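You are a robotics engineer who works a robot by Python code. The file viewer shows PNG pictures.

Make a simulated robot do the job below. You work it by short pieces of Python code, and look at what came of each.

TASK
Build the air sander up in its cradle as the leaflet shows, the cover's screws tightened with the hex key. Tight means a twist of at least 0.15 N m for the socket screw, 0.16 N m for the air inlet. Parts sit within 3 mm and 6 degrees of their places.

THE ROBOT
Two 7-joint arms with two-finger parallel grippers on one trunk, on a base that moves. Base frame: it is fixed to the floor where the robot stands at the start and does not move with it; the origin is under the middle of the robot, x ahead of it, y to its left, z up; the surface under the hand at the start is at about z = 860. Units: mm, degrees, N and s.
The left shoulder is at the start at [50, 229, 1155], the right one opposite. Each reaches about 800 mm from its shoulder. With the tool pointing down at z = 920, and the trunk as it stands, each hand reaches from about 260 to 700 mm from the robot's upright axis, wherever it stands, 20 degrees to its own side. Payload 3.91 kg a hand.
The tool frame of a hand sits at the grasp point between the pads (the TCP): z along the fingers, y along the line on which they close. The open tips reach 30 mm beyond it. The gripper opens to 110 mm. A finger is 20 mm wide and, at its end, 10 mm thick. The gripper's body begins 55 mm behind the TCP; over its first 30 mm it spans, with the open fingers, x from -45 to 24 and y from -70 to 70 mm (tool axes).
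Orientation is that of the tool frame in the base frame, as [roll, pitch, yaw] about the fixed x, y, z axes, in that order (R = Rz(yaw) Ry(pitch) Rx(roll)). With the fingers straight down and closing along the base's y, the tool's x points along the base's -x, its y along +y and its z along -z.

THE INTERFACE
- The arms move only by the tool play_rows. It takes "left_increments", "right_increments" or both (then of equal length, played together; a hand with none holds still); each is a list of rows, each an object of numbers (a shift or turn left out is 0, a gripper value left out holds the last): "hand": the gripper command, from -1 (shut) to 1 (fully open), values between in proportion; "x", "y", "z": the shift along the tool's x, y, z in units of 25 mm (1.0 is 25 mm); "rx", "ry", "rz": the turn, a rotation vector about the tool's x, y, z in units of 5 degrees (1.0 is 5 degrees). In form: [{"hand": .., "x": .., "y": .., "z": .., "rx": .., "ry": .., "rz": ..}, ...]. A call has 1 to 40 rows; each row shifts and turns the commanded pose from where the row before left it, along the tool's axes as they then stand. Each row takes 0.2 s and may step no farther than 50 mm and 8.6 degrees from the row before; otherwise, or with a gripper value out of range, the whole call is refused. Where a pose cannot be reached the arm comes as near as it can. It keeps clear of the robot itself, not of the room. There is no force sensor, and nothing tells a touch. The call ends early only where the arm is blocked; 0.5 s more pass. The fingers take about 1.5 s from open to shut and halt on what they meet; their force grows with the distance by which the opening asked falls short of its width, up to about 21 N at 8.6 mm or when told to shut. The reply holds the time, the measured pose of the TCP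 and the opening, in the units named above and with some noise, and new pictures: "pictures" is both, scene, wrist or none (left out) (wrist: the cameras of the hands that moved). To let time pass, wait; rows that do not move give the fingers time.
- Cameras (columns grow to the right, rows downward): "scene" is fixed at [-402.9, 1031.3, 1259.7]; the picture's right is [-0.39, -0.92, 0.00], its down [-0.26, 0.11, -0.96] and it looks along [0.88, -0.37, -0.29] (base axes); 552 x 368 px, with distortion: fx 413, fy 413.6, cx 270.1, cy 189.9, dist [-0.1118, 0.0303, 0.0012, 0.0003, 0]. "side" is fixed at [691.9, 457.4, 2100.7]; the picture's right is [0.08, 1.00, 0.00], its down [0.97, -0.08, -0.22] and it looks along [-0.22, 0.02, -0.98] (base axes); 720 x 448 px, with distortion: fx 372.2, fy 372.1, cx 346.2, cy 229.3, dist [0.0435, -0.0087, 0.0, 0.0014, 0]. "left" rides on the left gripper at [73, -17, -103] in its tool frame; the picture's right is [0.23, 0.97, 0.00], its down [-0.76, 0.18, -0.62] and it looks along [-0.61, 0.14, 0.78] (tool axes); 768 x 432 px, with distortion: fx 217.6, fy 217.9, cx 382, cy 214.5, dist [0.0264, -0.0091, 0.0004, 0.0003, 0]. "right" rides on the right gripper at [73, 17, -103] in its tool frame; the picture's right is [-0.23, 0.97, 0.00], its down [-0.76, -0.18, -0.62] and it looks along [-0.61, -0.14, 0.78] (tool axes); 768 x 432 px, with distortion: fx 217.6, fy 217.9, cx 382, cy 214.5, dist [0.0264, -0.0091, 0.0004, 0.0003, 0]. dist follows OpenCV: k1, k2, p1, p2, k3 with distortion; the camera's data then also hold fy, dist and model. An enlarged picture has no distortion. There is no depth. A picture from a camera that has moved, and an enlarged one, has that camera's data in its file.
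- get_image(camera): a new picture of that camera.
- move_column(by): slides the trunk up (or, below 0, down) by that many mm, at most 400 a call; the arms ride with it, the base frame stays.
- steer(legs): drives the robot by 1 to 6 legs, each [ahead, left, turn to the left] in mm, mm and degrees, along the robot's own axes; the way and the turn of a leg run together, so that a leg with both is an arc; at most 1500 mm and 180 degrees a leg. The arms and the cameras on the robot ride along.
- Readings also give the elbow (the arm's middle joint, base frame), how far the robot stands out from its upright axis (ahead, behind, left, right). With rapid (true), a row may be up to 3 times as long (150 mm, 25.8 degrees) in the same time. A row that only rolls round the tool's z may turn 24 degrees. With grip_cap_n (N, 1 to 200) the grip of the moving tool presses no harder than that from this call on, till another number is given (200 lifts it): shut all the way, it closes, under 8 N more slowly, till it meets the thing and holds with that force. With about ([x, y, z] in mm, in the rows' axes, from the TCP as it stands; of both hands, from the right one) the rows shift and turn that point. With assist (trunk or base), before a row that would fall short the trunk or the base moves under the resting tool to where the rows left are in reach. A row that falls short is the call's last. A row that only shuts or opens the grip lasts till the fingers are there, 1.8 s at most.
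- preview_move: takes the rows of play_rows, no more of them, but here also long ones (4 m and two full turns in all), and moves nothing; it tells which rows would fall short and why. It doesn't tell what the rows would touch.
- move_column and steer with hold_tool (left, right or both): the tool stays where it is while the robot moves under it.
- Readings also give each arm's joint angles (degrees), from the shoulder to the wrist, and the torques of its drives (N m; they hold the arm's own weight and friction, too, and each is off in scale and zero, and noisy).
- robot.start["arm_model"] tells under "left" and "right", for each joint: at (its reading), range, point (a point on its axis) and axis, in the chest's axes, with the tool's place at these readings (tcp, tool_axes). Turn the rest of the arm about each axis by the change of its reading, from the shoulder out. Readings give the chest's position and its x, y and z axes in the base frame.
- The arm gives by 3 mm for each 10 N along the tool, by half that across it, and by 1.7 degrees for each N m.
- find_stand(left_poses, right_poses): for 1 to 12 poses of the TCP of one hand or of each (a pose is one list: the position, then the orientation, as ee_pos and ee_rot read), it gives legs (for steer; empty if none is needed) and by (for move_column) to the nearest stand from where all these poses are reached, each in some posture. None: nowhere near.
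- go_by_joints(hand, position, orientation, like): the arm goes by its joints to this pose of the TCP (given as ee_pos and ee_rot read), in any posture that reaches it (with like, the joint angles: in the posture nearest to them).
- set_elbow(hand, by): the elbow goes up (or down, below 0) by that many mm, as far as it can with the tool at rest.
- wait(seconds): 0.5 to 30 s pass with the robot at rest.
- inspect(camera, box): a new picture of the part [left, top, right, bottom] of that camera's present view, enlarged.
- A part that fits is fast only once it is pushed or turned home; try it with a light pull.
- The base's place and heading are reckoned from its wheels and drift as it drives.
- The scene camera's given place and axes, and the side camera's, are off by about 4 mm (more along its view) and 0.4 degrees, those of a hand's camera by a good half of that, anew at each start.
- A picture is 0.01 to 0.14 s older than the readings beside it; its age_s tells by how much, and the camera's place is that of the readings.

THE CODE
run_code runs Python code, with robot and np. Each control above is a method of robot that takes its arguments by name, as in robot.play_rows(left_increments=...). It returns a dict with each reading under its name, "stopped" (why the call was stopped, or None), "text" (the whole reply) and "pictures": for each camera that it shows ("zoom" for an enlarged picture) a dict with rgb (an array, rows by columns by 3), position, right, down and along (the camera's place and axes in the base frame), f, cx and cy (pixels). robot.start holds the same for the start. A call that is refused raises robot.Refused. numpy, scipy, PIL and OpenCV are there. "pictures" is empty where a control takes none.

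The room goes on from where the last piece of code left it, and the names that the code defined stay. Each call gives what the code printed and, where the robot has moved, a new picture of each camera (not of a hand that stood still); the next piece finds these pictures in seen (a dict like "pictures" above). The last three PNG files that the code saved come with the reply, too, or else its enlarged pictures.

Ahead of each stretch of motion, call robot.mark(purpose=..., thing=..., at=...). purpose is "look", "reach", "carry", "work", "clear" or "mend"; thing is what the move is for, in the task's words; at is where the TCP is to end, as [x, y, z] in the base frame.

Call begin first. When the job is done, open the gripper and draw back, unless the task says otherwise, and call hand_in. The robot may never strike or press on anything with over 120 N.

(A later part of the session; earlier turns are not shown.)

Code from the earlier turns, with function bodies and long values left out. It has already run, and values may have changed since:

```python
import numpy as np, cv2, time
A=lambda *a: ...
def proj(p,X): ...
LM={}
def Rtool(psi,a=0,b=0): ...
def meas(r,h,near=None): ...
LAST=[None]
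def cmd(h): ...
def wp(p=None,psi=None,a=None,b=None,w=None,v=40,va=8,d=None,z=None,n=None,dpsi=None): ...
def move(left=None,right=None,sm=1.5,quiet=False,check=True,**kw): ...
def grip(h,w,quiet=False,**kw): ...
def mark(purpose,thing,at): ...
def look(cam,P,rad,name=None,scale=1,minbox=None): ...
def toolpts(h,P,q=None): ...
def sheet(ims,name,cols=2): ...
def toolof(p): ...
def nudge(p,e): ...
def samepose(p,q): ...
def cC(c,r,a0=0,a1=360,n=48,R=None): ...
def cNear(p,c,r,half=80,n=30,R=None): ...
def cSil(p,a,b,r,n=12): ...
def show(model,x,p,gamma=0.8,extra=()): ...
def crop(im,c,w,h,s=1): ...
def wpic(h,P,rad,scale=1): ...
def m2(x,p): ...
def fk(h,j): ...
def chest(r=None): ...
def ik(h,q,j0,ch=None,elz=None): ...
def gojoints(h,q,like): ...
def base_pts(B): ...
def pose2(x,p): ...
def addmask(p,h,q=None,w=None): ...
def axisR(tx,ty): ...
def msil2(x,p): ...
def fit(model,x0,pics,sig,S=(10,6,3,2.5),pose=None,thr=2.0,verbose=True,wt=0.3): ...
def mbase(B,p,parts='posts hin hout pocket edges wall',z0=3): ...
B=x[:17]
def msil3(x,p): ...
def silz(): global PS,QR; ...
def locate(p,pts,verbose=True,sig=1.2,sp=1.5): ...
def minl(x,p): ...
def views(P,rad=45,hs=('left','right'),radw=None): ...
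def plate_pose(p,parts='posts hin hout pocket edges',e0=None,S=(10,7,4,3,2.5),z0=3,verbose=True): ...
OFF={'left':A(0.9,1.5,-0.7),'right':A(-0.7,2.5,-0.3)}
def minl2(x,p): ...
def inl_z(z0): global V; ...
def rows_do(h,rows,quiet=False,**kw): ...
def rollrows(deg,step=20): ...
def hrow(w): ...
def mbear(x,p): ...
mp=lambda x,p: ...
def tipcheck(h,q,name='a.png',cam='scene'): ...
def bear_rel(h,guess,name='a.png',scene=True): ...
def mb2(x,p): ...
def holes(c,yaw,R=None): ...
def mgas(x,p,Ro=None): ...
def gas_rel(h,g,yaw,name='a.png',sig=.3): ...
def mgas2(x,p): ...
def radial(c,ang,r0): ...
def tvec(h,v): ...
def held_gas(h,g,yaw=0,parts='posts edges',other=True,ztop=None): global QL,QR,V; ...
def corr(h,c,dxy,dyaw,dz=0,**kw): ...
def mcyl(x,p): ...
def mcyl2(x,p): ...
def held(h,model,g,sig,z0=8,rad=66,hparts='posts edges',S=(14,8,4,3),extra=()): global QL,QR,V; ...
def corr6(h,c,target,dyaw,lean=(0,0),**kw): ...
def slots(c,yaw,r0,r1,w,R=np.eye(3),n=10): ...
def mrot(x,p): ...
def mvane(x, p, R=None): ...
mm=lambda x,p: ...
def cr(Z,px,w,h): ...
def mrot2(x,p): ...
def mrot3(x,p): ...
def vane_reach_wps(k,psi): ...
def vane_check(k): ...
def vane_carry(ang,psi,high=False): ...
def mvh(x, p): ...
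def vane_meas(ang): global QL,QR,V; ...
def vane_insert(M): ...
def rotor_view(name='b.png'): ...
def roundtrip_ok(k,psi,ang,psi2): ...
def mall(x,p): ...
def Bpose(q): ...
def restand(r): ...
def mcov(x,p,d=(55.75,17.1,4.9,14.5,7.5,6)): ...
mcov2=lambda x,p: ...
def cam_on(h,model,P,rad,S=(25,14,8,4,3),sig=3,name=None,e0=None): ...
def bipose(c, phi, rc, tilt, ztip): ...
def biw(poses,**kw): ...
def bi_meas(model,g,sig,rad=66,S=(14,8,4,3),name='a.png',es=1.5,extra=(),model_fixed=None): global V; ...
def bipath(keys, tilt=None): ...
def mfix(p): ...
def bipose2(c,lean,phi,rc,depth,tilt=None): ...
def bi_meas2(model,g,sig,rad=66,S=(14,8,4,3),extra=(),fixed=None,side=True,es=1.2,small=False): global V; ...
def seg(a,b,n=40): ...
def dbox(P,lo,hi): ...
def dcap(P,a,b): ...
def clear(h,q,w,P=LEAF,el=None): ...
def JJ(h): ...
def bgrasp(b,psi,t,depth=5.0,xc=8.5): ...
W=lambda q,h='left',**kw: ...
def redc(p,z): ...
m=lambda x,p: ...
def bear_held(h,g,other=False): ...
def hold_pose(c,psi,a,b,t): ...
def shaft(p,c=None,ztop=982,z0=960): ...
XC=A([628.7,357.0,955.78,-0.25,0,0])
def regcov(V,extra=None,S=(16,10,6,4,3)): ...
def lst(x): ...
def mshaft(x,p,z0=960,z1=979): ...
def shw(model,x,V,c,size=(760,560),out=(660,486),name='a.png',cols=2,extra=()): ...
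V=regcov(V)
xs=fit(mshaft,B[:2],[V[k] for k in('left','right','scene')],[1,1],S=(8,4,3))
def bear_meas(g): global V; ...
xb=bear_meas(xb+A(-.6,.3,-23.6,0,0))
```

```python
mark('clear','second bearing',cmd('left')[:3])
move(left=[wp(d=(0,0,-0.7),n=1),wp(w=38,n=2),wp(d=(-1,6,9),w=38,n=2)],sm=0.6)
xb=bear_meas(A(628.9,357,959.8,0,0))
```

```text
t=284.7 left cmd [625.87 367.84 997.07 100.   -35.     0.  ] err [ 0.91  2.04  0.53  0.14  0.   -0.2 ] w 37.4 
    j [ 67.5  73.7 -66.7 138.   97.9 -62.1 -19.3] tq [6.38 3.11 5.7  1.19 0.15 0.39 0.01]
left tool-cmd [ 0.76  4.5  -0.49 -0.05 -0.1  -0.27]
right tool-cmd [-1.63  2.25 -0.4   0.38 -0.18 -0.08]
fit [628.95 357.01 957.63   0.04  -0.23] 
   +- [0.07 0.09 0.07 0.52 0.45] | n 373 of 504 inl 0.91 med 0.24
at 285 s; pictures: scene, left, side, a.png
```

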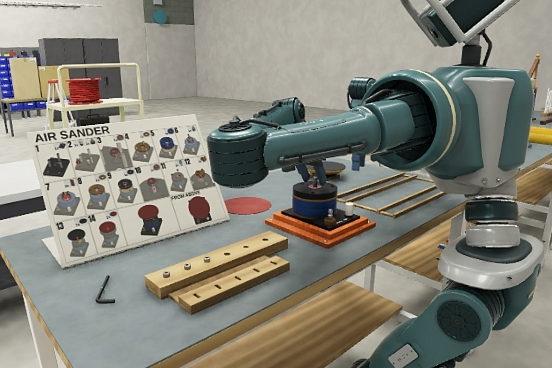

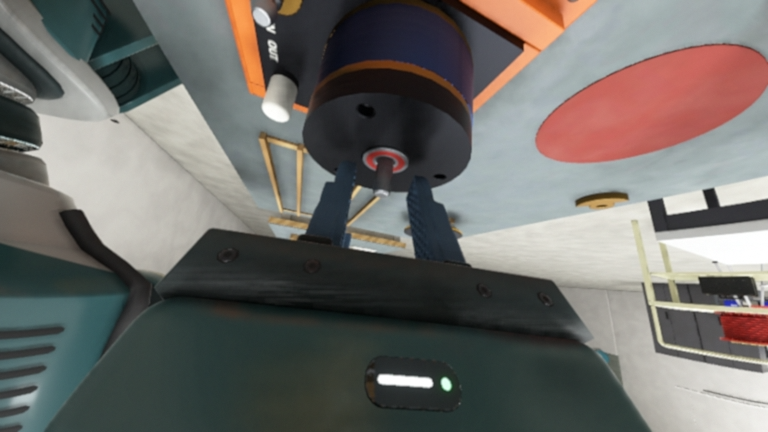

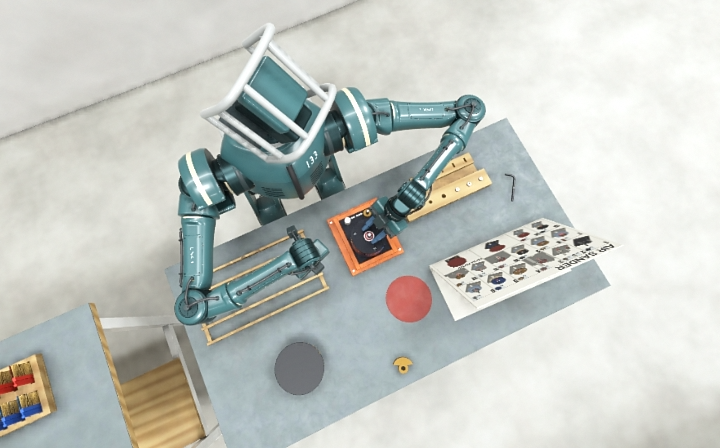

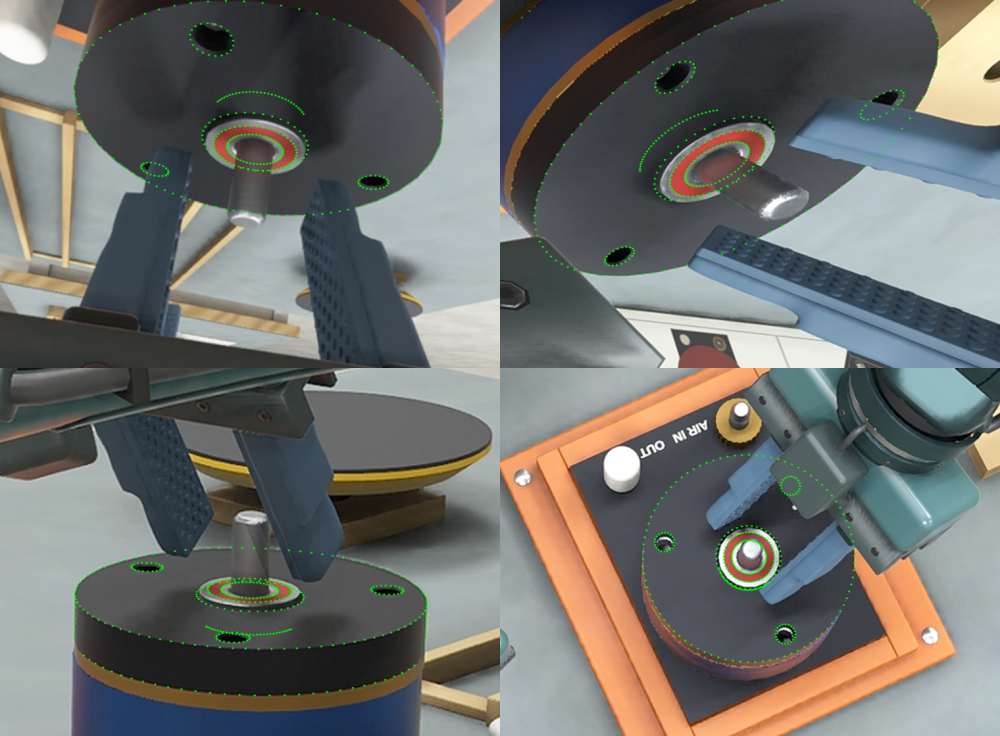

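```python
OFF['left']=A(0.8,3.8,-0.7); OFF['right']=A(-1.5,2.1,-0.4)
S1,S2,S3=LM['s1'],LM['s2'],LM['s3']
qh=np.r_[S1[:2],930,185,0,0]
mark('reach','socket screw',qh[:3])
move(left=[wp(d=(-3,35,25),dpsi=5,a=-28,w=34),W(A(605,620,985,165,-5,0),w=26),W(qh,w=26)],right=[wp(p=(630,105,1000),psi=210,a=0,b=0,v=20,va=4)])
P=wpic('left',S1,30,1.5); ps=look('scene',S1,30,None,2)
sheet([crop(P['rgb'],proj(P,S1),800,600),crop(ps['rgb'],proj(ps,S1),800,600)],'a.png')
```

```text
t=288.1 left cmd [597.98 702.65 930.7  185.    -0.     0.  ] err [ 0.26  3.35  0.4  -0.16  0.   -0.1 ] w 25.7 
    j [ 65.4 103.4 -76.6 115.1  90.4 -77.9  17.1] tq [ 2.54  5.16  6.51  0.72 -0.09 -0.07  0.06]
t=288.1 right cmd [ 630.  105. 1000.  210.   -0.    0.] err [-1.    0.43  0.5  -0.16 -0.1  -0.2 ] w 44.6 
    j [ 85.1  38.  -77.7 128.4  92.6 -99.4  60.6] tq [14.83  0.43  7.08 -0.55  0.08  0.08  0.27]
at 288 s; pictures: scene, right, left, side, a.png
```

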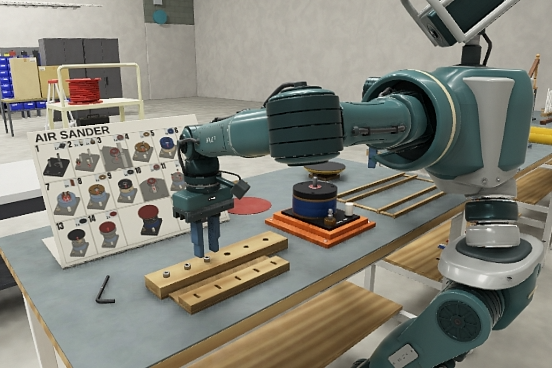

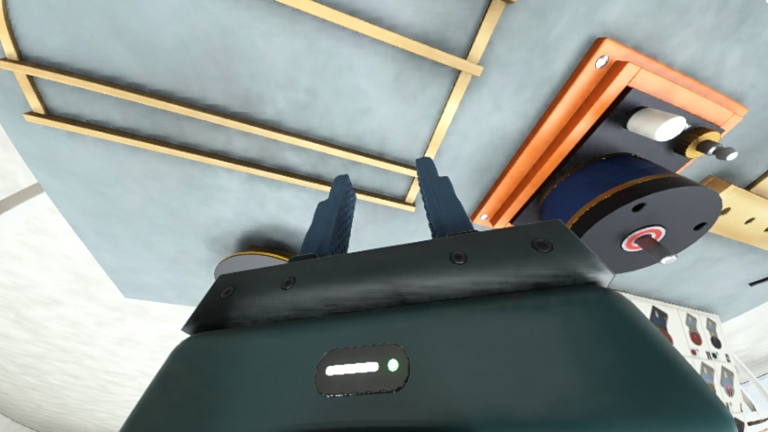

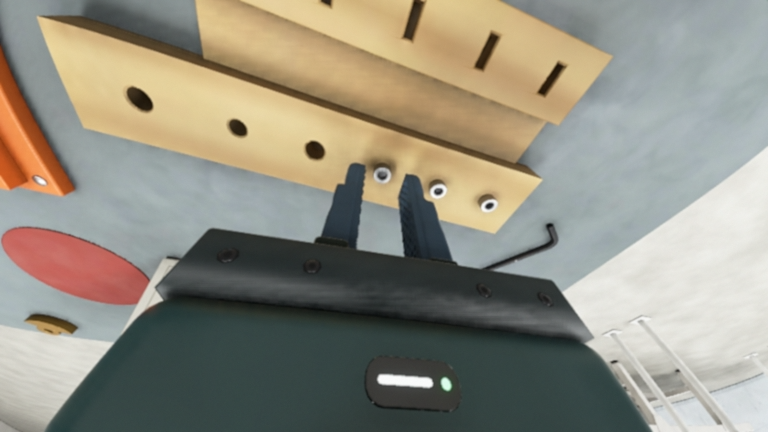

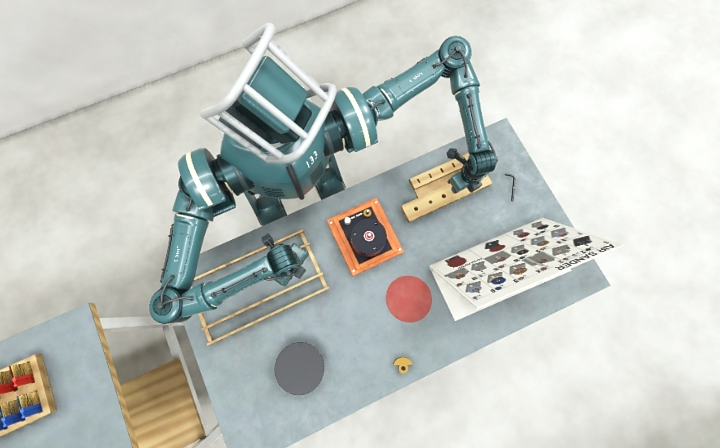

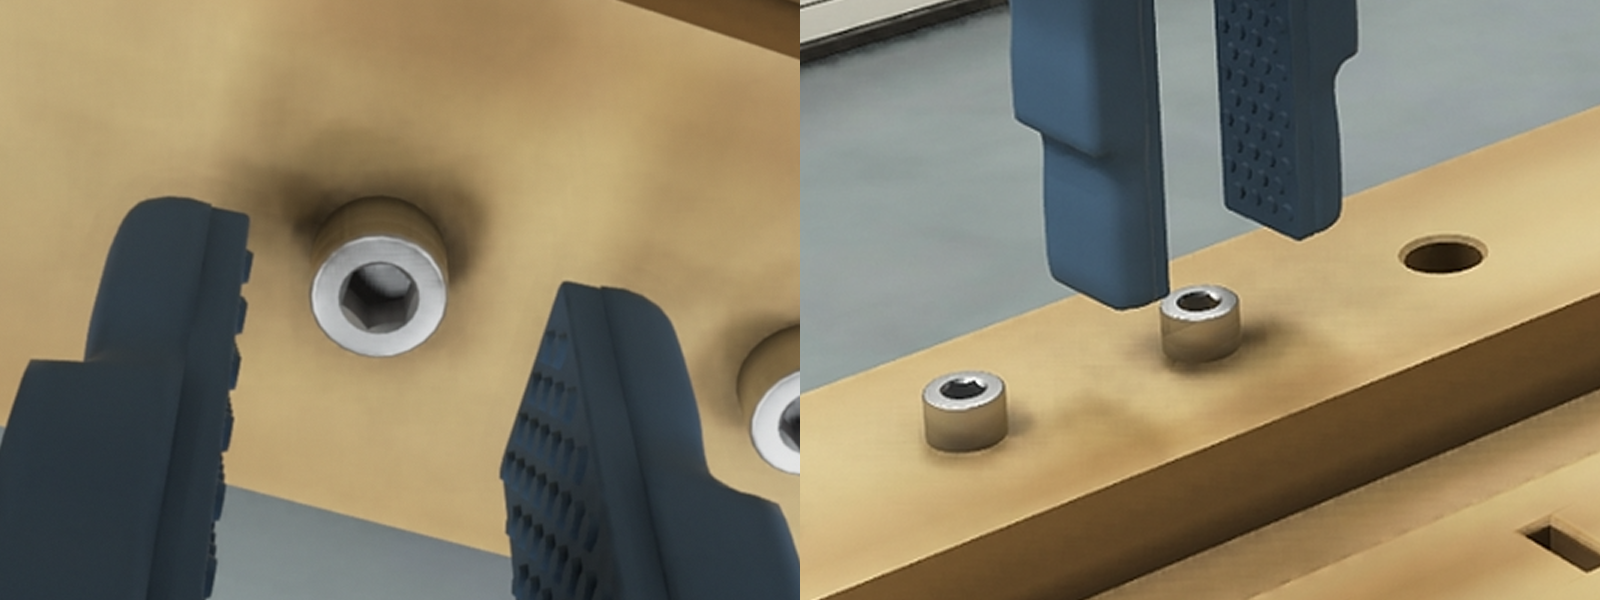

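```python
def mhead(x,p,r=6.5,h=8,ri=3.7):
    c=A(x[:3]); return [cC(c,r),cC(c,ri,n=24),cNear(p,c-[0,0,h],r,70)]
ps=look('scene',S1,30,None,2); addmask(ps,'left')
xx=fit(lambda x,p:mhead(x[:3],p,x[3],x[4],x[5])+mhead(np.r_[x[6:8],x[2]],p,x[3],x[4],x[5]),np.r_[S1,6.5,8,3.7,S2[:2]],[ps],[.5,.5,.5,.5,.5,.5,.5,.5],S=(6,4,3))
P=wpic('left',S1,50,1.5)
def screw_rel(h,c,others=(),name='a.png',sz=1.0):
    P=wpic(h,c,50,1.5); P['cam0']=P['position'].copy()
    mm=lambda x,p:sum([mhead(o,p,*HD) for o in [c]+list(others)],[])
    e=fit(mm,np.zeros(6),[P],[2,2,sz,.05,.05,.3],S=(24,14,8,4,3),pose=lambda x,p:nudge(p,x)); Q=nudge(P,e); q=toolof(Q)
    t=Rtool(*q[3:]).T@(A(c)-q[:3]); print('tool-cmd',q-cmd(h),'head in tool',t)
    if name: sheet([crop(show(mm,0,Q),proj(Q,c),700,400)],name,1)
    return t,q
HD=tuple(xx[3:6])
t,q=screw_rel('left',S1,[S2,S3])
print(tipcheck('left',q,'b.png'))
```

```text
fit [598.79 706.76 891.13   6.43   7.93   3.61 598.86 751.57] 
   +- [0.32 0.23 0.18 0.11 0.15 0.16 0.31 0.2 ] | n 176 of 204 inl 0.84 med 0.32
fit [-0.58  1.94  0.62  0.   -0.    0.01] 
   +- [0.21 0.23 0.29 0.05 0.05 0.1 ] | n 303 of 306 inl 0.69 med 0.56
tool-cmd [ 0.59  4.15 -0.53 -0.24  0.06 -0.07] head in tool [-0.22 -0.41 39.01]
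fit [-0.09 -0.13  0.21] 
   +- [0.26 0.18 0.22] | n 60 of 60 inl 0.95 med 0.29
[-0.09 -0.13  0.21]
at 288 s; pictures: a.png, b.png
```

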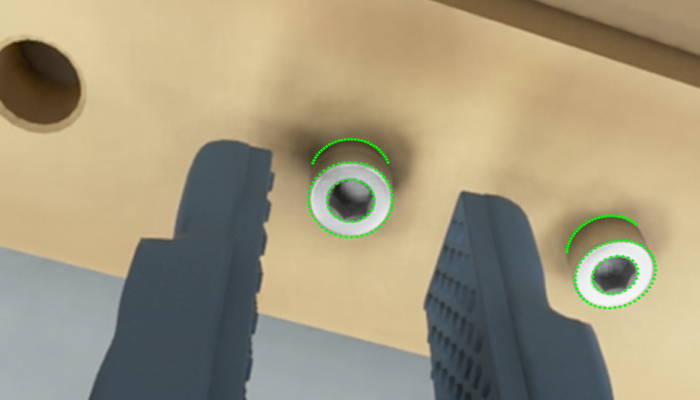

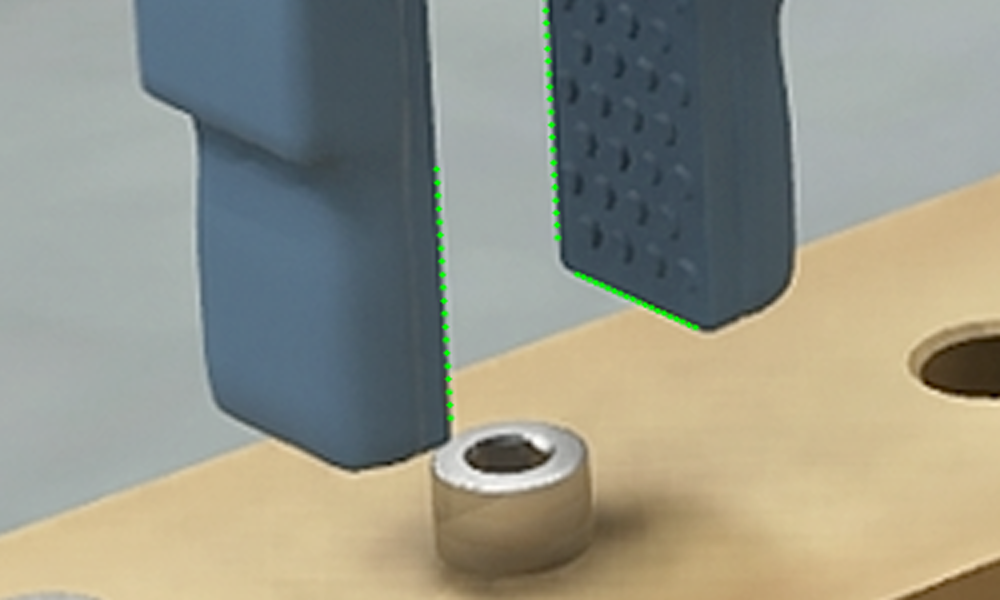

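```python
d=Rtool(*q[3:])@(t-A(0,0,23.3))
mark('reach','socket screw',cmd('left')[:3]+d)
move(left=[wp(d=d,w=20,n=3)],sm=1.0,quiet=True); grip('left',0)
mark('carry','socket screw',(674,357,1005))
move(left=[wp(d=(0,0,36),n=4)],sm=1.0)
q=meas(LAST[0],'left'); c=toolpts('left',(0,0,30),cmd('left')+np.r_[OFF['left'],0,0,0])
P=wpic('left',c,30,1.5); ps=look('scene',c,30,None,2)
sheet([crop(P['rgb'],proj(P,c),700,600),crop(ps['rgb'],proj(ps,c),700,600)],'a.png')
```

```text
t=290.2 left cmd [598.21 702.27 914.99 185.    -0.     0.  ] err [ 1.78  2.68 -0.99 -0.16  0.1  -0.1 ] w 11.6 
    j [ 63.9 102.6 -78.3 114.7  89.2 -75.2  17.5] tq [ 2.9   5.72  6.46  0.67 -0.03 -0.06  0.06]
t=291.5 left cmd [598.21 702.27 950.99 185.    -0.     0.  ] err [ 1.02  1.14  0.81 -0.16  0.1  -0.1 ] w 11.6 
    j [ 65.9 103.9 -73.3 115.4  92.1 -81.5  17. ] tq [ 3.06  5.01  6.53  0.16  0.02 -0.1   0.03]
at 292 s; pictures: scene, left, side, a.png
```

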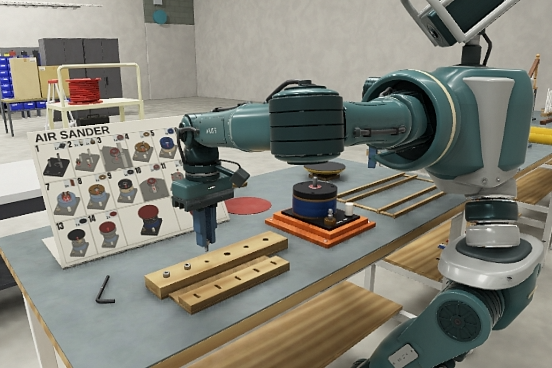

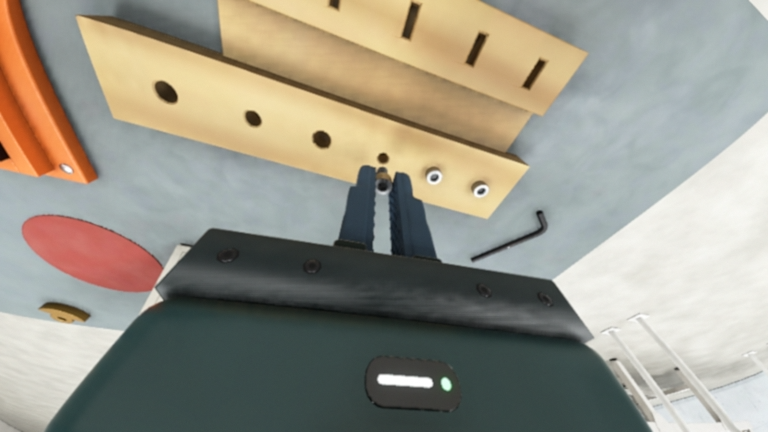

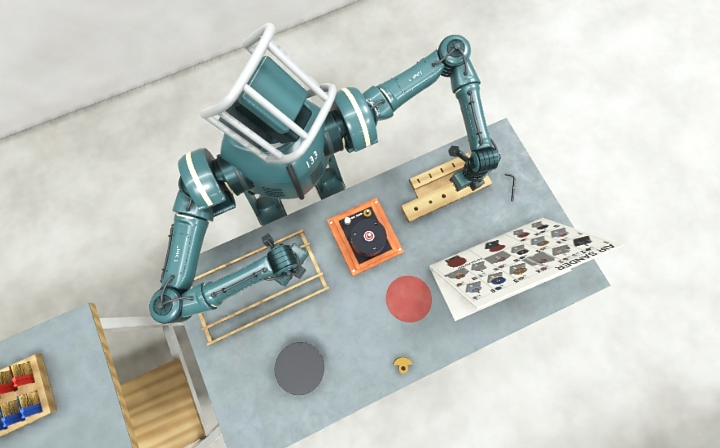

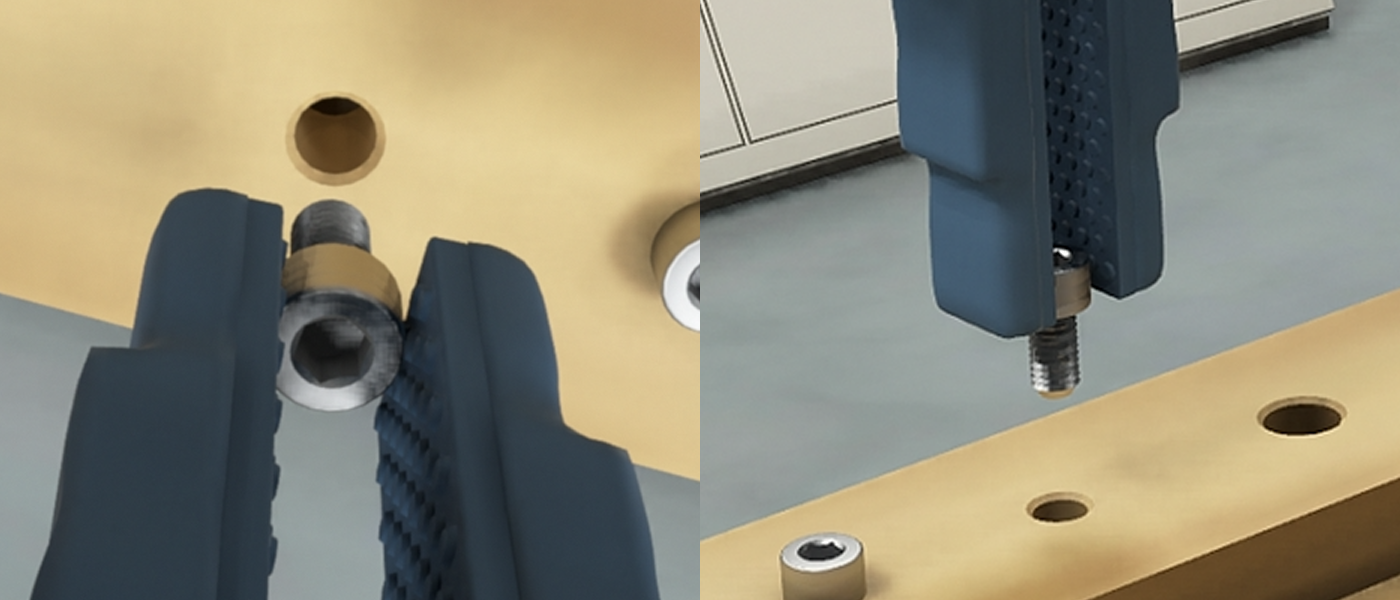

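```python
def mscrew(x,p,L=13.0,rs=3.9,top=True):
    c=A(x[:3]); R=axisR(x[3],x[4]); ax=R[:,2]
    o=lst(cSil(p,c-ax*(10 if p['cam']=='scene' else 15),c-ax*(8+L),rs))+[cNear(p,c-ax*(8+L),rs,55,n=14,R=R)]
    if top and p['cam']==HH[0]: o+=[cC(c,HD[0],R=R),cC(c,HD[2],n=24,R=R),cNear(p,c-ax*8,HD[0],60,R=R)]
    return o
HH=['left']
g=toolpts('left',(0,0,23.3),toolof(P))
ms=lambda x,p:mscrew(x[:5],p,x[5],x[6])
P['cam0']=P['position'].copy()
x=fit(ms,np.r_[g,0,0,13,3.9,0,0,0],[P,ps],[2,2,2,3,3,2,.3,1,1,1],S=(14,8,4,3),pose=lambda x,p:nudge(p,np.r_[x[7:10],0,0,0]) if p['cam']=='left' else p)
Pn=nudge(P,np.r_[x[7:10],0,0,0]); q=toolof(Pn); print('in tool',Rtool(*q[3:]).T@(x[:3]-q[:3]),q)
sheet([crop(show(ms,x,Pn),proj(Pn,x[:3]),500,400),crop(show(ms,x,ps),proj(ps,x[:3]),500,400)],'b.png')
HOL=A(base_pts(B)[2]); print(HOL)
HC,HA,HB=A(673.8,357.0),A(603.2,393.75),A(603.15,320.15)
for Hh in (HC,HA,HB):
    print(ik('left',np.r_[Hh,1000,268,0,0],A([75,62,-72,134,90,-95,160]))[0])
```

```text
fit [600.85 705.25 928.29   1.48   0.43  13.15   3.88   0.5    0.72   0.19] 
   +- [0.81 0.55 0.71 1.03 0.6  0.61 0.11 0.7  0.6  0.78] | n 114 of 178 inl 0.76 med 0.32
in tool [-0.12 -0.3  23.38] [600.72 705.53 951.67 184.73   0.02  -0.02]
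[[603.18 393.71 890.64]
 [603.2  320.04 890.64]
 [673.89 356.89 890.64]]
[  81.7    43.05  -74.19  121.63   90.11 -101.78  165.61]
[  80.24   54.48  -71.72  138.04   93.9  -101.1   170.9 ]
[ 137.73   25.79 -130.14  133.2   116.35  -53.65  171.  ]
at 292 s; pictures: b.png
```

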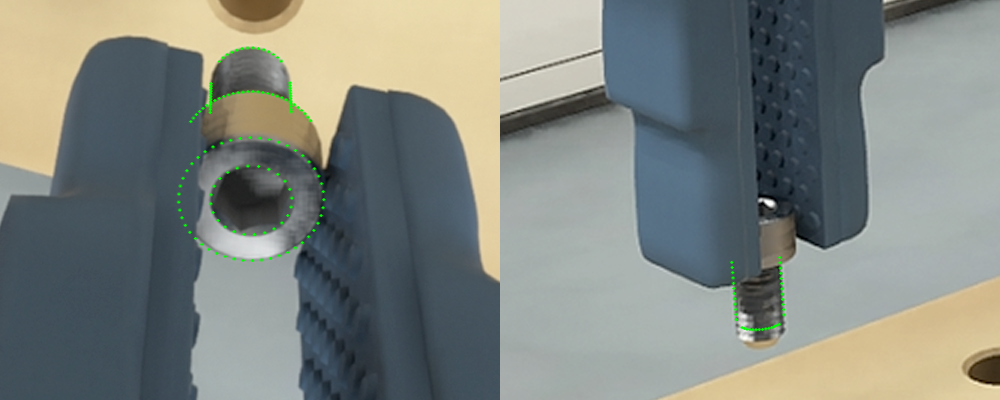

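```python
qa=np.r_[HC,1006,262,0,0]
mark('carry','socket screw',qa[:3])
move(left=[W(A(630,600,1012,215,0,0)),W(A(672,420,1016,252,0,0)),W(qa,v=25)])
def scr_meas(Hh,h='left',L=15.0,show_=True):
    global V
    c=toolpts(h,(0,0,23.4),cmd(h)+np.r_[OFF[h],0,0,0])
    V=views((629,357,962),66); regcov(V)
    V2={k:(samepose(wpic(k,c-[0,0,15],25,1.5),V[k]) if k!='scene' else V[k]) for k in V}
    for k in V2:
        if k!=h: addmask(V2[k],h)
    x=fit(lambda x,p:mscrew(x,p,L),np.r_[c,0,0],list(V2.values()),[2,2,2,2,2],S=(14,8,4,3))
    tip=x[:3]-axisR(x[3],x[4])[:,2]*24; q=toolof(V[h])
    print('tip',tip,'off',tip[:2]-Hh,'head in tool',Rtool(*q[3:]).T@(x[:3]-q[:3]))
    if show_: shw(lambda _,p:mscrew(x,p,L)+[cC(np.r_[Hh,955.8],4.6,n=24)],0,V2,c-[0,0,17],size=(420,420),out=(420,420),cols=3)
    return x,tip
x,tip=scr_meas(HC)
```

```text
t=294.7 left cmd [ 673.   353.2 1006.7  262.    -0.     0. ] err [ 1.25  2.14  0.    0.14  0.1  -0.3 ] w 11.6 
    j [  83.8   43.   -76.4  121.1   91.3 -100.4  159.7] tq [10.29  0.37  6.38  0.97  0.06 -0.1   0.11]
left tool-cmd [ 0.94  3.54 -1.24 -0.09  0.09 -0.33]
right tool-cmd [-1.15  2.14 -1.19 -0.13 -0.07 -0.19]
fit [674.   356.48 982.51   0.34  -0.61] 
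   +- [0.1  0.13 0.18 0.39 0.54] | n 113 of 216 inl 0.65 med 0.63
tip [673.86 356.73 958.51] off [ 0.06 -0.27] head in tool [ 0.22 -0.23 22.95]
at 295 s; pictures: scene, left, side, a.png
```

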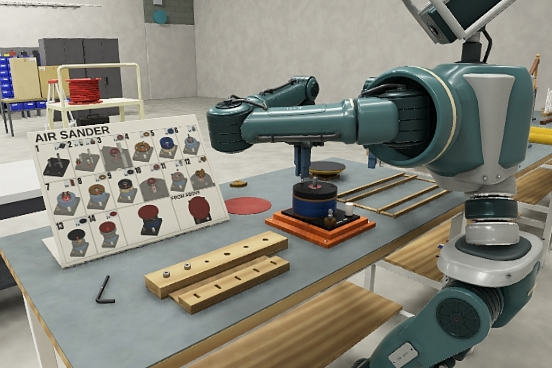

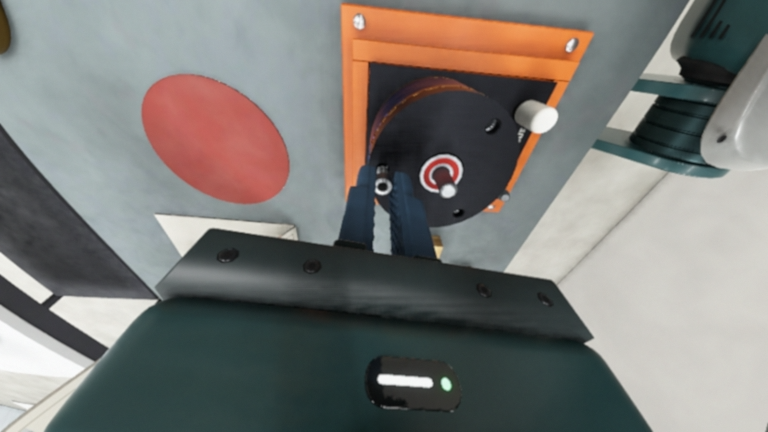

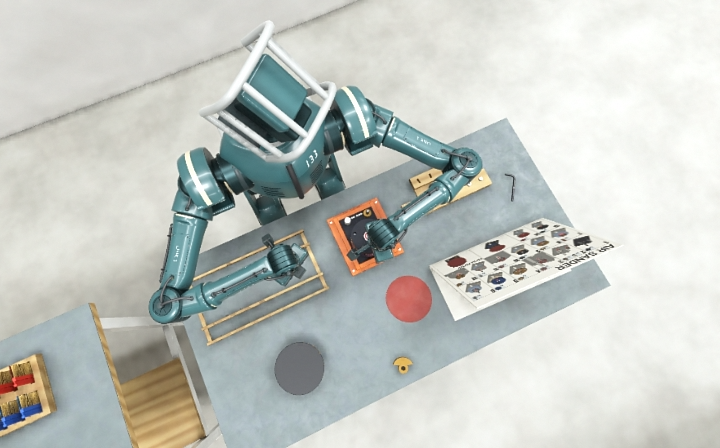

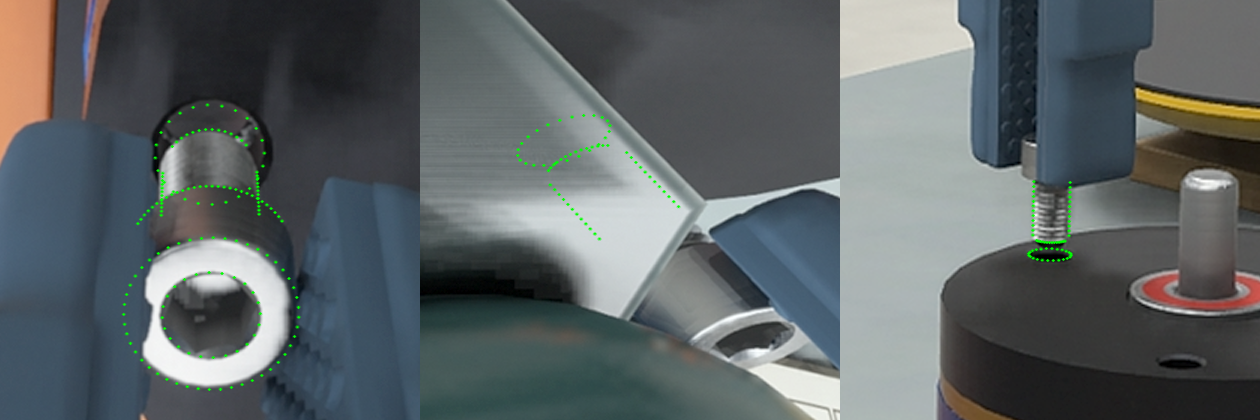

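```python
move(left=[wp(d=(-0.05,0.35,-4),n=1),wp(d=(0,0,-9.3),n=4)],sm=1.0)
def head_z(Hh,h='left',zg=None,show_=True,free=1.0):
    global V
    zg=toolpts(h,(0,0,23.3),cmd(h)+np.r_[OFF[h],0,0,0])[2] if zg is None else zg
    c=np.r_[Hh,zg]; V=views((629,357,962),66,hs=(h,)); regcov(V)
    V2={k:(samepose(wpic(k,c,25,1.5),V[k]) if k!='scene' else V[k]) for k in V}
    def m(x,p):
        c=A(x[:3]); 
        return [cC(c,HD[0]),cC(c,HD[2],n=24),cNear(p,c-[0,0,8],HD[0],60)] if p['cam']==h else [cC(c,HD[0]),cNear(p,c-[0,0,8],HD[0],80)]
    x=fit(m,c,list(V2.values()),[.25,.25,2*free],S=(14,8,4,3),verbose=False); q=toolof(V[h])
    print('head',x,'gap',round(x[2]-963.75,2),'in tool',Rtool(*q[3:]).T@(x-q[:3]))
    if show_: shw(m,x,V2,c-[0,0,5],size=(420,420),out=(420,420),cols=3)
    return x
x=head_z(HC)
```

```text
t=296.3 left cmd [672.95 353.55 993.4  262.    -0.     0.  ] err [ 1.45  1.31  1.    0.04  0.1  -0.2 ] w 11.6 
    j [ 82.4  43.3 -77.3 121.5  89.4 -99.2 159.5] tq [10.18  0.3   6.26  0.91  0.19 -0.2   0.02]
left tool-cmd [ 0.9   3.62 -0.47 -0.04  0.12 -0.19]
head [673.78 356.92 969.41] gap 5.66 in tool [ 0.21 -0.05 23.52]
at 296 s; pictures: scene, left, side, a.png
```

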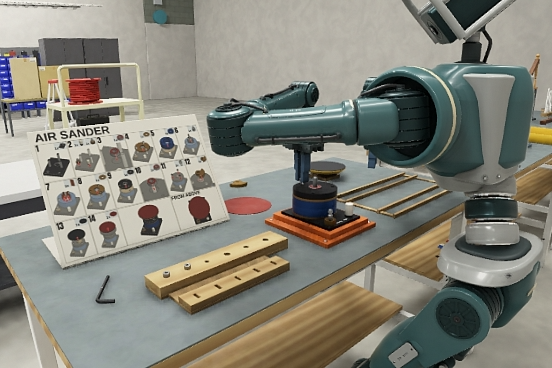

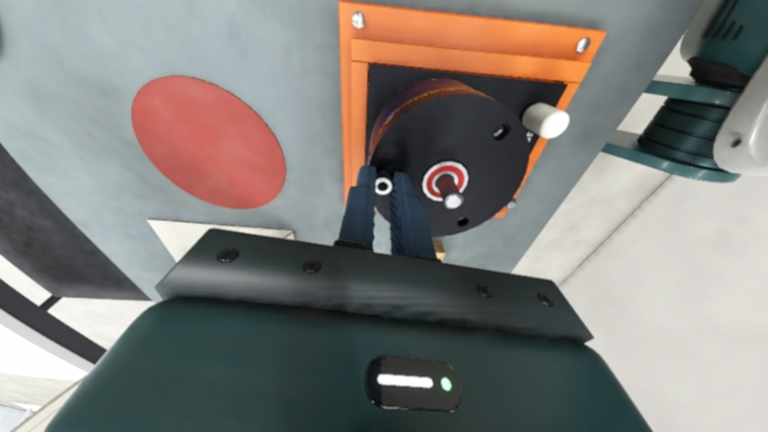

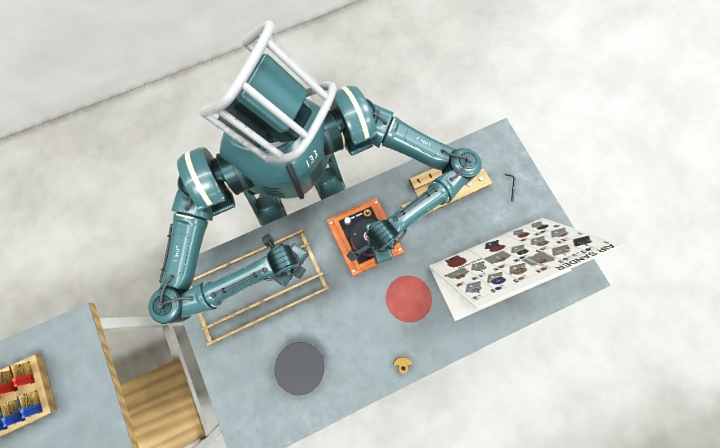

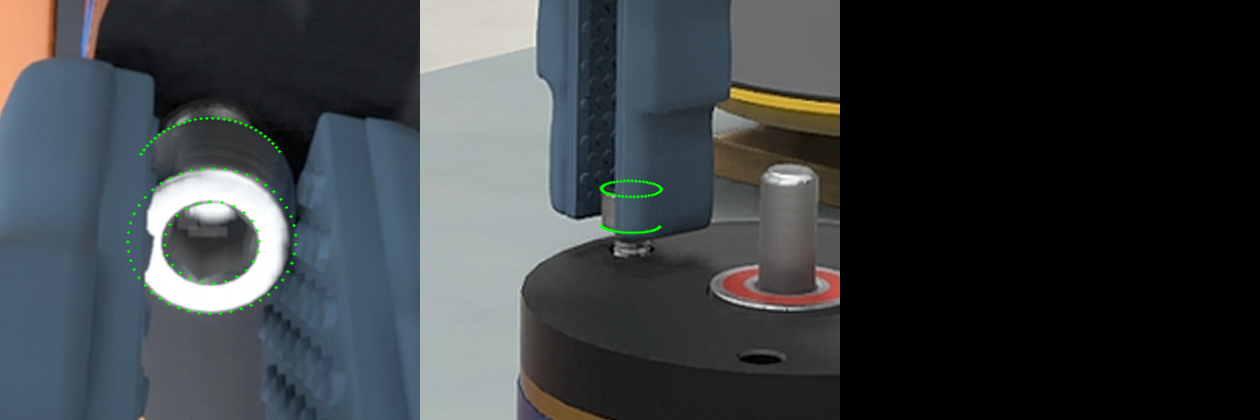

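```python
mark('work','socket screw',cmd('left')[:3])
print(LAST[0]["left joints allow a turn about the tool's z of"])
r=rows_do('left',[{'z':1.6/25}]+rollrows(324,22))
x=head_z(HC)
```

```text
[330.0, -10.0]
t=300.1 left cmd [672.95 353.55 991.8  -62.    -0.     0.  ] err [ 0.95  1.7  -0.6  -0.16  0.   -0.1 ] w 11.6 
    j [  82.7   43.4  -78.5  121.6   88.9  -98.3 -164.7] tq [10.85  0.49  6.84  0.82  0.08 -0.14  0.02]
left tool-cmd [ 1.    3.24 -0.87 -0.24 -0.03 -0.14]
head [673.84 356.83 966.69] gap 2.94 in tool [-0.08  0.02 24.24]
at 300 s; pictures: scene, left, side, a.png
```

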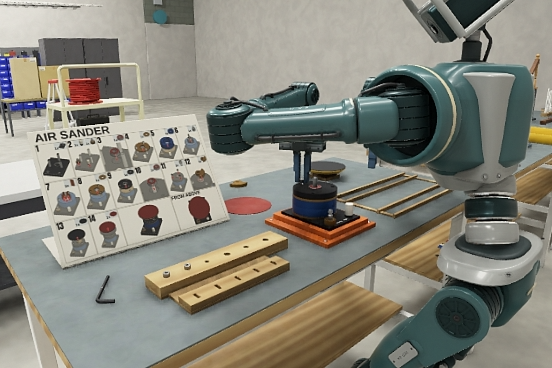

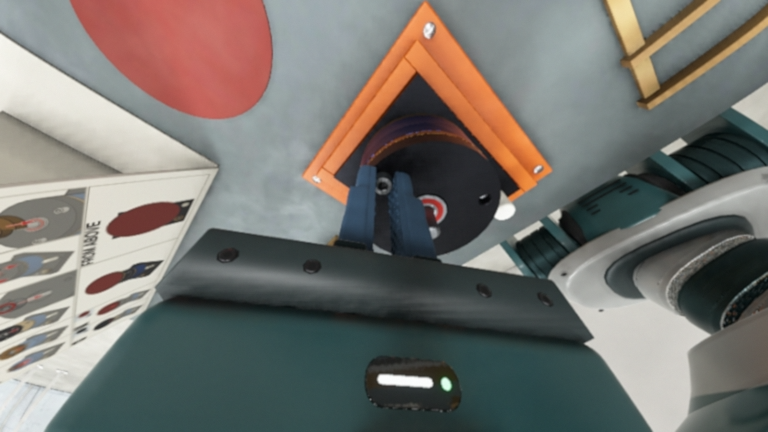

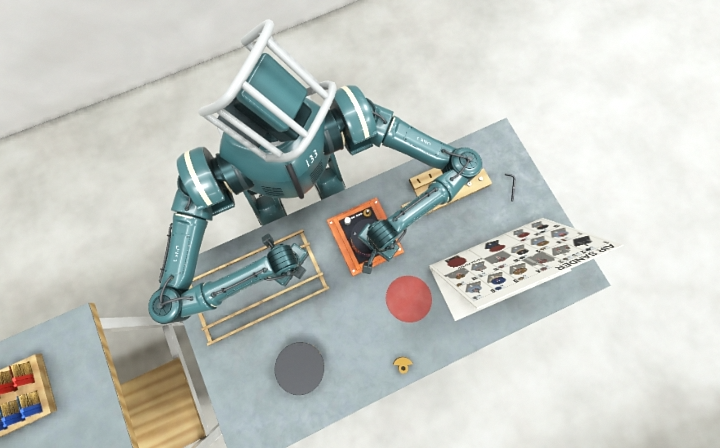

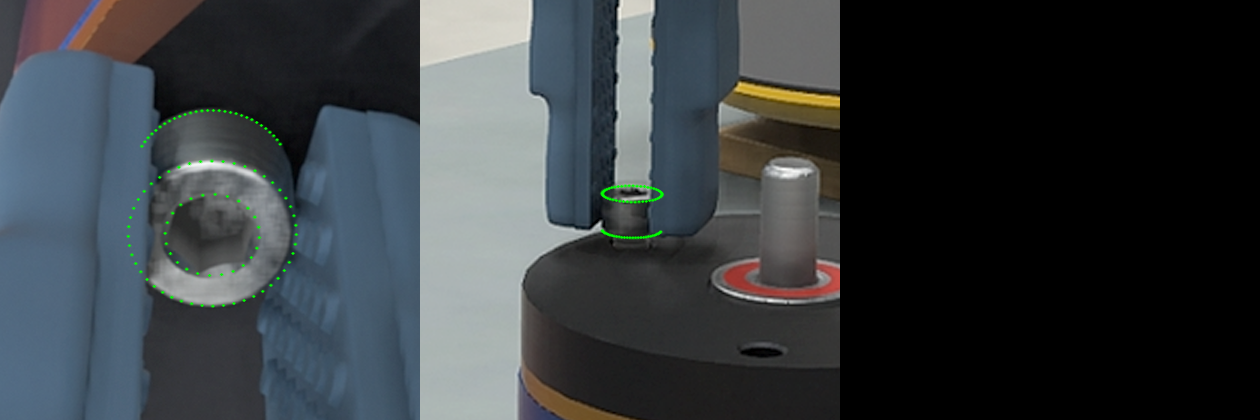

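```python
def stroke(h,dz,deg=324,back=324,cap=8):
    rows=[hrow(20)]+rollrows(-back,23)+[dict(z=dz/25,hand=hrow(17)['hand']),hrow(0)]+rollrows(deg,22)
    return rows_do(h,rows,grip_cap_n=cap)
stroke('left',1.3); x=head_z(HC,zg=965.6,show_=False)
stroke('left',1.0); x=head_z(HC,zg=964.5)
```

```text
t=308.2 left cmd [672.95 353.55 990.5  -62.    -0.     0.  ] err [ 2.39  1.29 -1.8  -0.36  0.2  -0.  ] w 12.2 
    j [  82.3   43.5  -78.8  121.8   88.2  -97.7 -164.8] tq [10.06  1.91  6.79  1.66  0.2  -0.42  0.02]
left tool-cmd [ 1.38  2.77 -0.86 -0.42  0.32  0.05]
head [673.94 356.86 965.83] gap 2.08 in tool [-0.78  0.12 23.81]
t=316.9 left cmd [672.95 353.55 989.5  -62.    -0.     0.  ] err [1.99 1.65 0.2  0.14 0.1  0.  ] w 13.1 
    j [  81.8   43.7  -78.8  121.9   87.8  -97.6 -164.5] tq [11.13  1.63  7.05  1.68  0.29 -0.43  0.07]
left tool-cmd [ 0.84  3.64 -0.39  0.11  0.18  0.09]
head [673.94 356.88 964.67] gap 0.92 in tool [ 0.27  0.04 24.45]
at 317 s; pictures: scene, side, a.png
```

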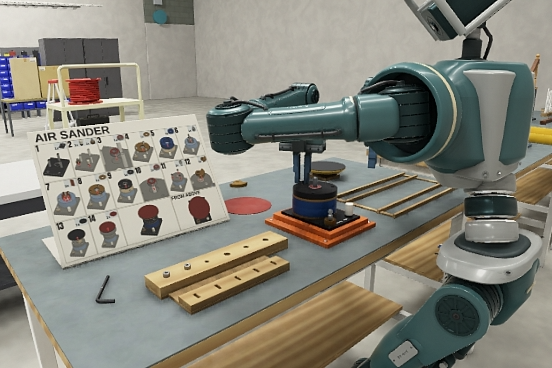

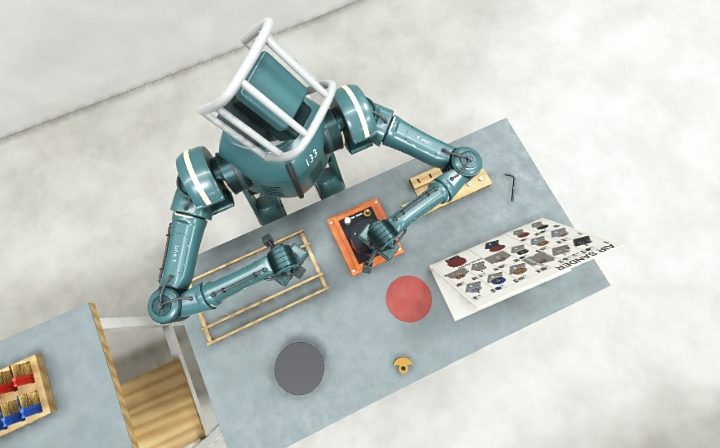

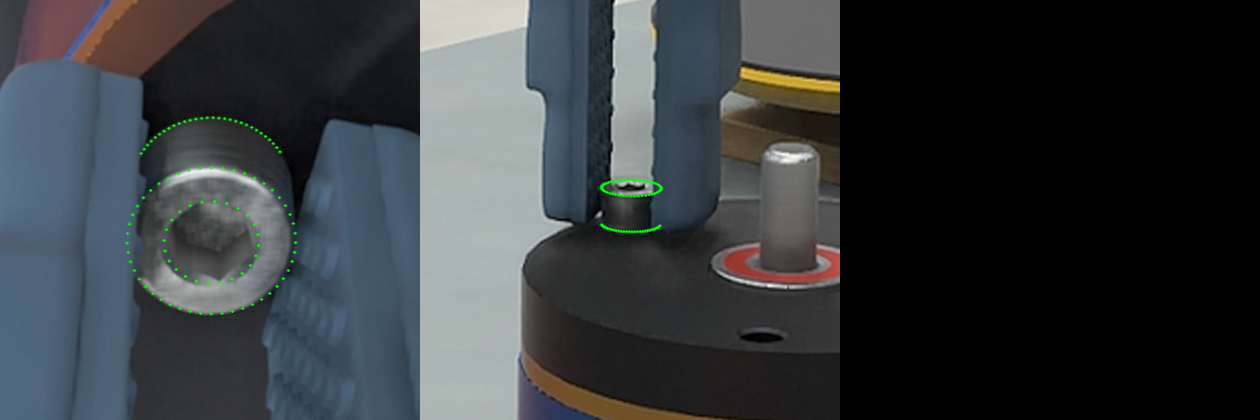

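```python
stroke('left',0.7,deg=300,back=300,cap=7); x=head_z(HC,zg=963.8)
```

```text
t=325.0 left cmd [672.95 353.55 988.8  -62.    -0.     0.  ] err [2.11 1.08 0.4  0.04 0.2  0.3 ] w 13.1 
    j [  82.3   43.5  -78.6  122.    88.1  -97.9 -164.4] tq [10.2   1.38  6.32  1.73  0.3  -0.52  0.03]
left tool-cmd [ 0.97  3.09 -0.44 -0.02  0.22  0.23]
head [673.96 356.78 963.75] gap -0.0 in tool [-0.2  -0.   24.62]
at 325 s; pictures: scene, side, a.png
```

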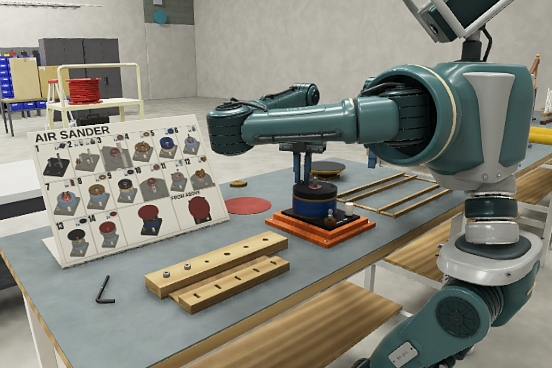

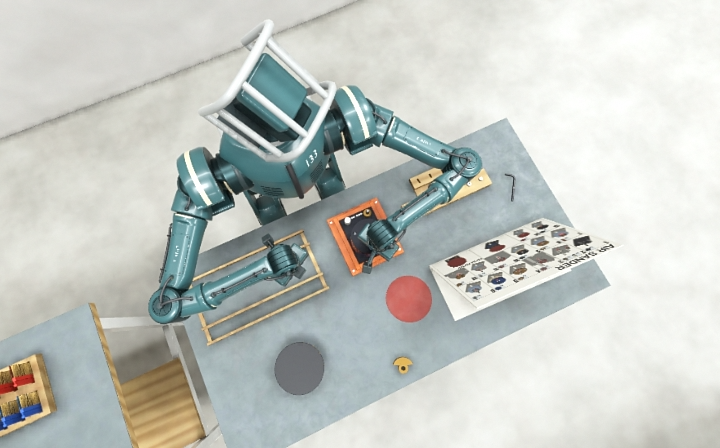

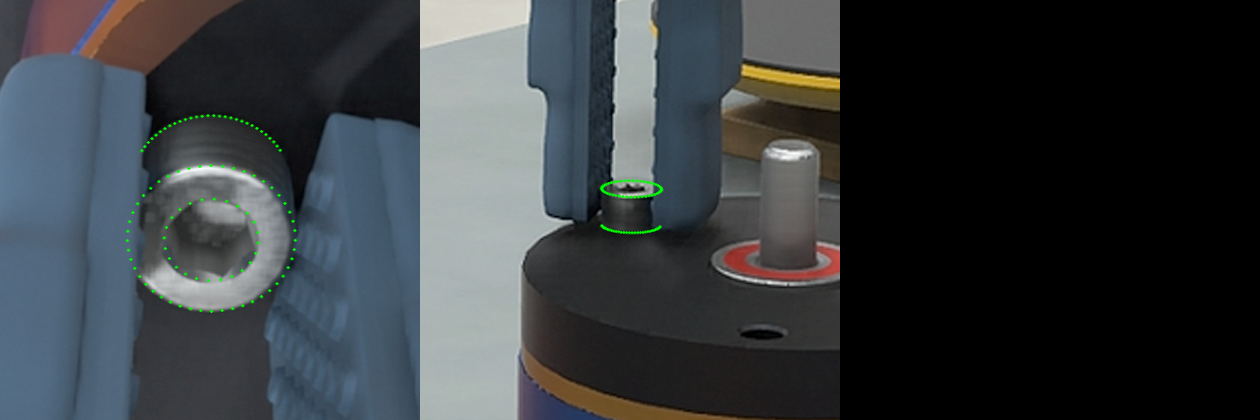

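```python
def fetch(S,others,psi=100):
    mark('clear','socket screw',cmd('left')[:3]+A(0,0,14))
    q0=cmd('left'); qh=np.r_[S[:2],930,psi,0,0]
    mark('reach','socket screw',qh[:3])
    return qh,q0
q0=cmd('left'); qh=np.r_[S2[:2],930,100,0,0]
mark('clear','socket screw',q0[:3]+A(0,0,14))
move(left=[wp(w=22,n=2),wp(d=(0,0,14),dpsi=8,w=24,n=2)],sm=0.8,quiet=True,grip_cap_n=200)
mark('reach','socket screw',qh[:3])
move(left=[W(A(672,430,1008,-20,0,0),w=26,va=8.4),W(A(606,715,960,82,0,0),w=26,va=8.4),W(qh,w=26,va=8.4)])
t,q=screw_rel('left',S2,[S3])
```

```text
t=331.8 left cmd [597.75 747.52 930.7  100.    -0.     0.  ] err [ 1.07  3.03  0.9   0.24 -0.2  -0.  ] w 25.6 
    j [ 72.8 103.6 -83.  106.7  91.3 -79.4 -76.6] tq [ 2.69  3.96  6.94  0.84 -0.13 -0.06  0.01]
fit [-0.65  0.23  0.26  0.    0.   -0.16] 
   +- [0.26 0.25 0.55 0.05 0.05 0.18] | n 169 of 204 inl 0.47 med 1.15
tool-cmd [ 1.26  4.   -0.85 -0.   -0.14 -0.01] head in tool [-0.03 -0.49 38.55]
at 332 s; pictures: scene, left, side, a.png
```

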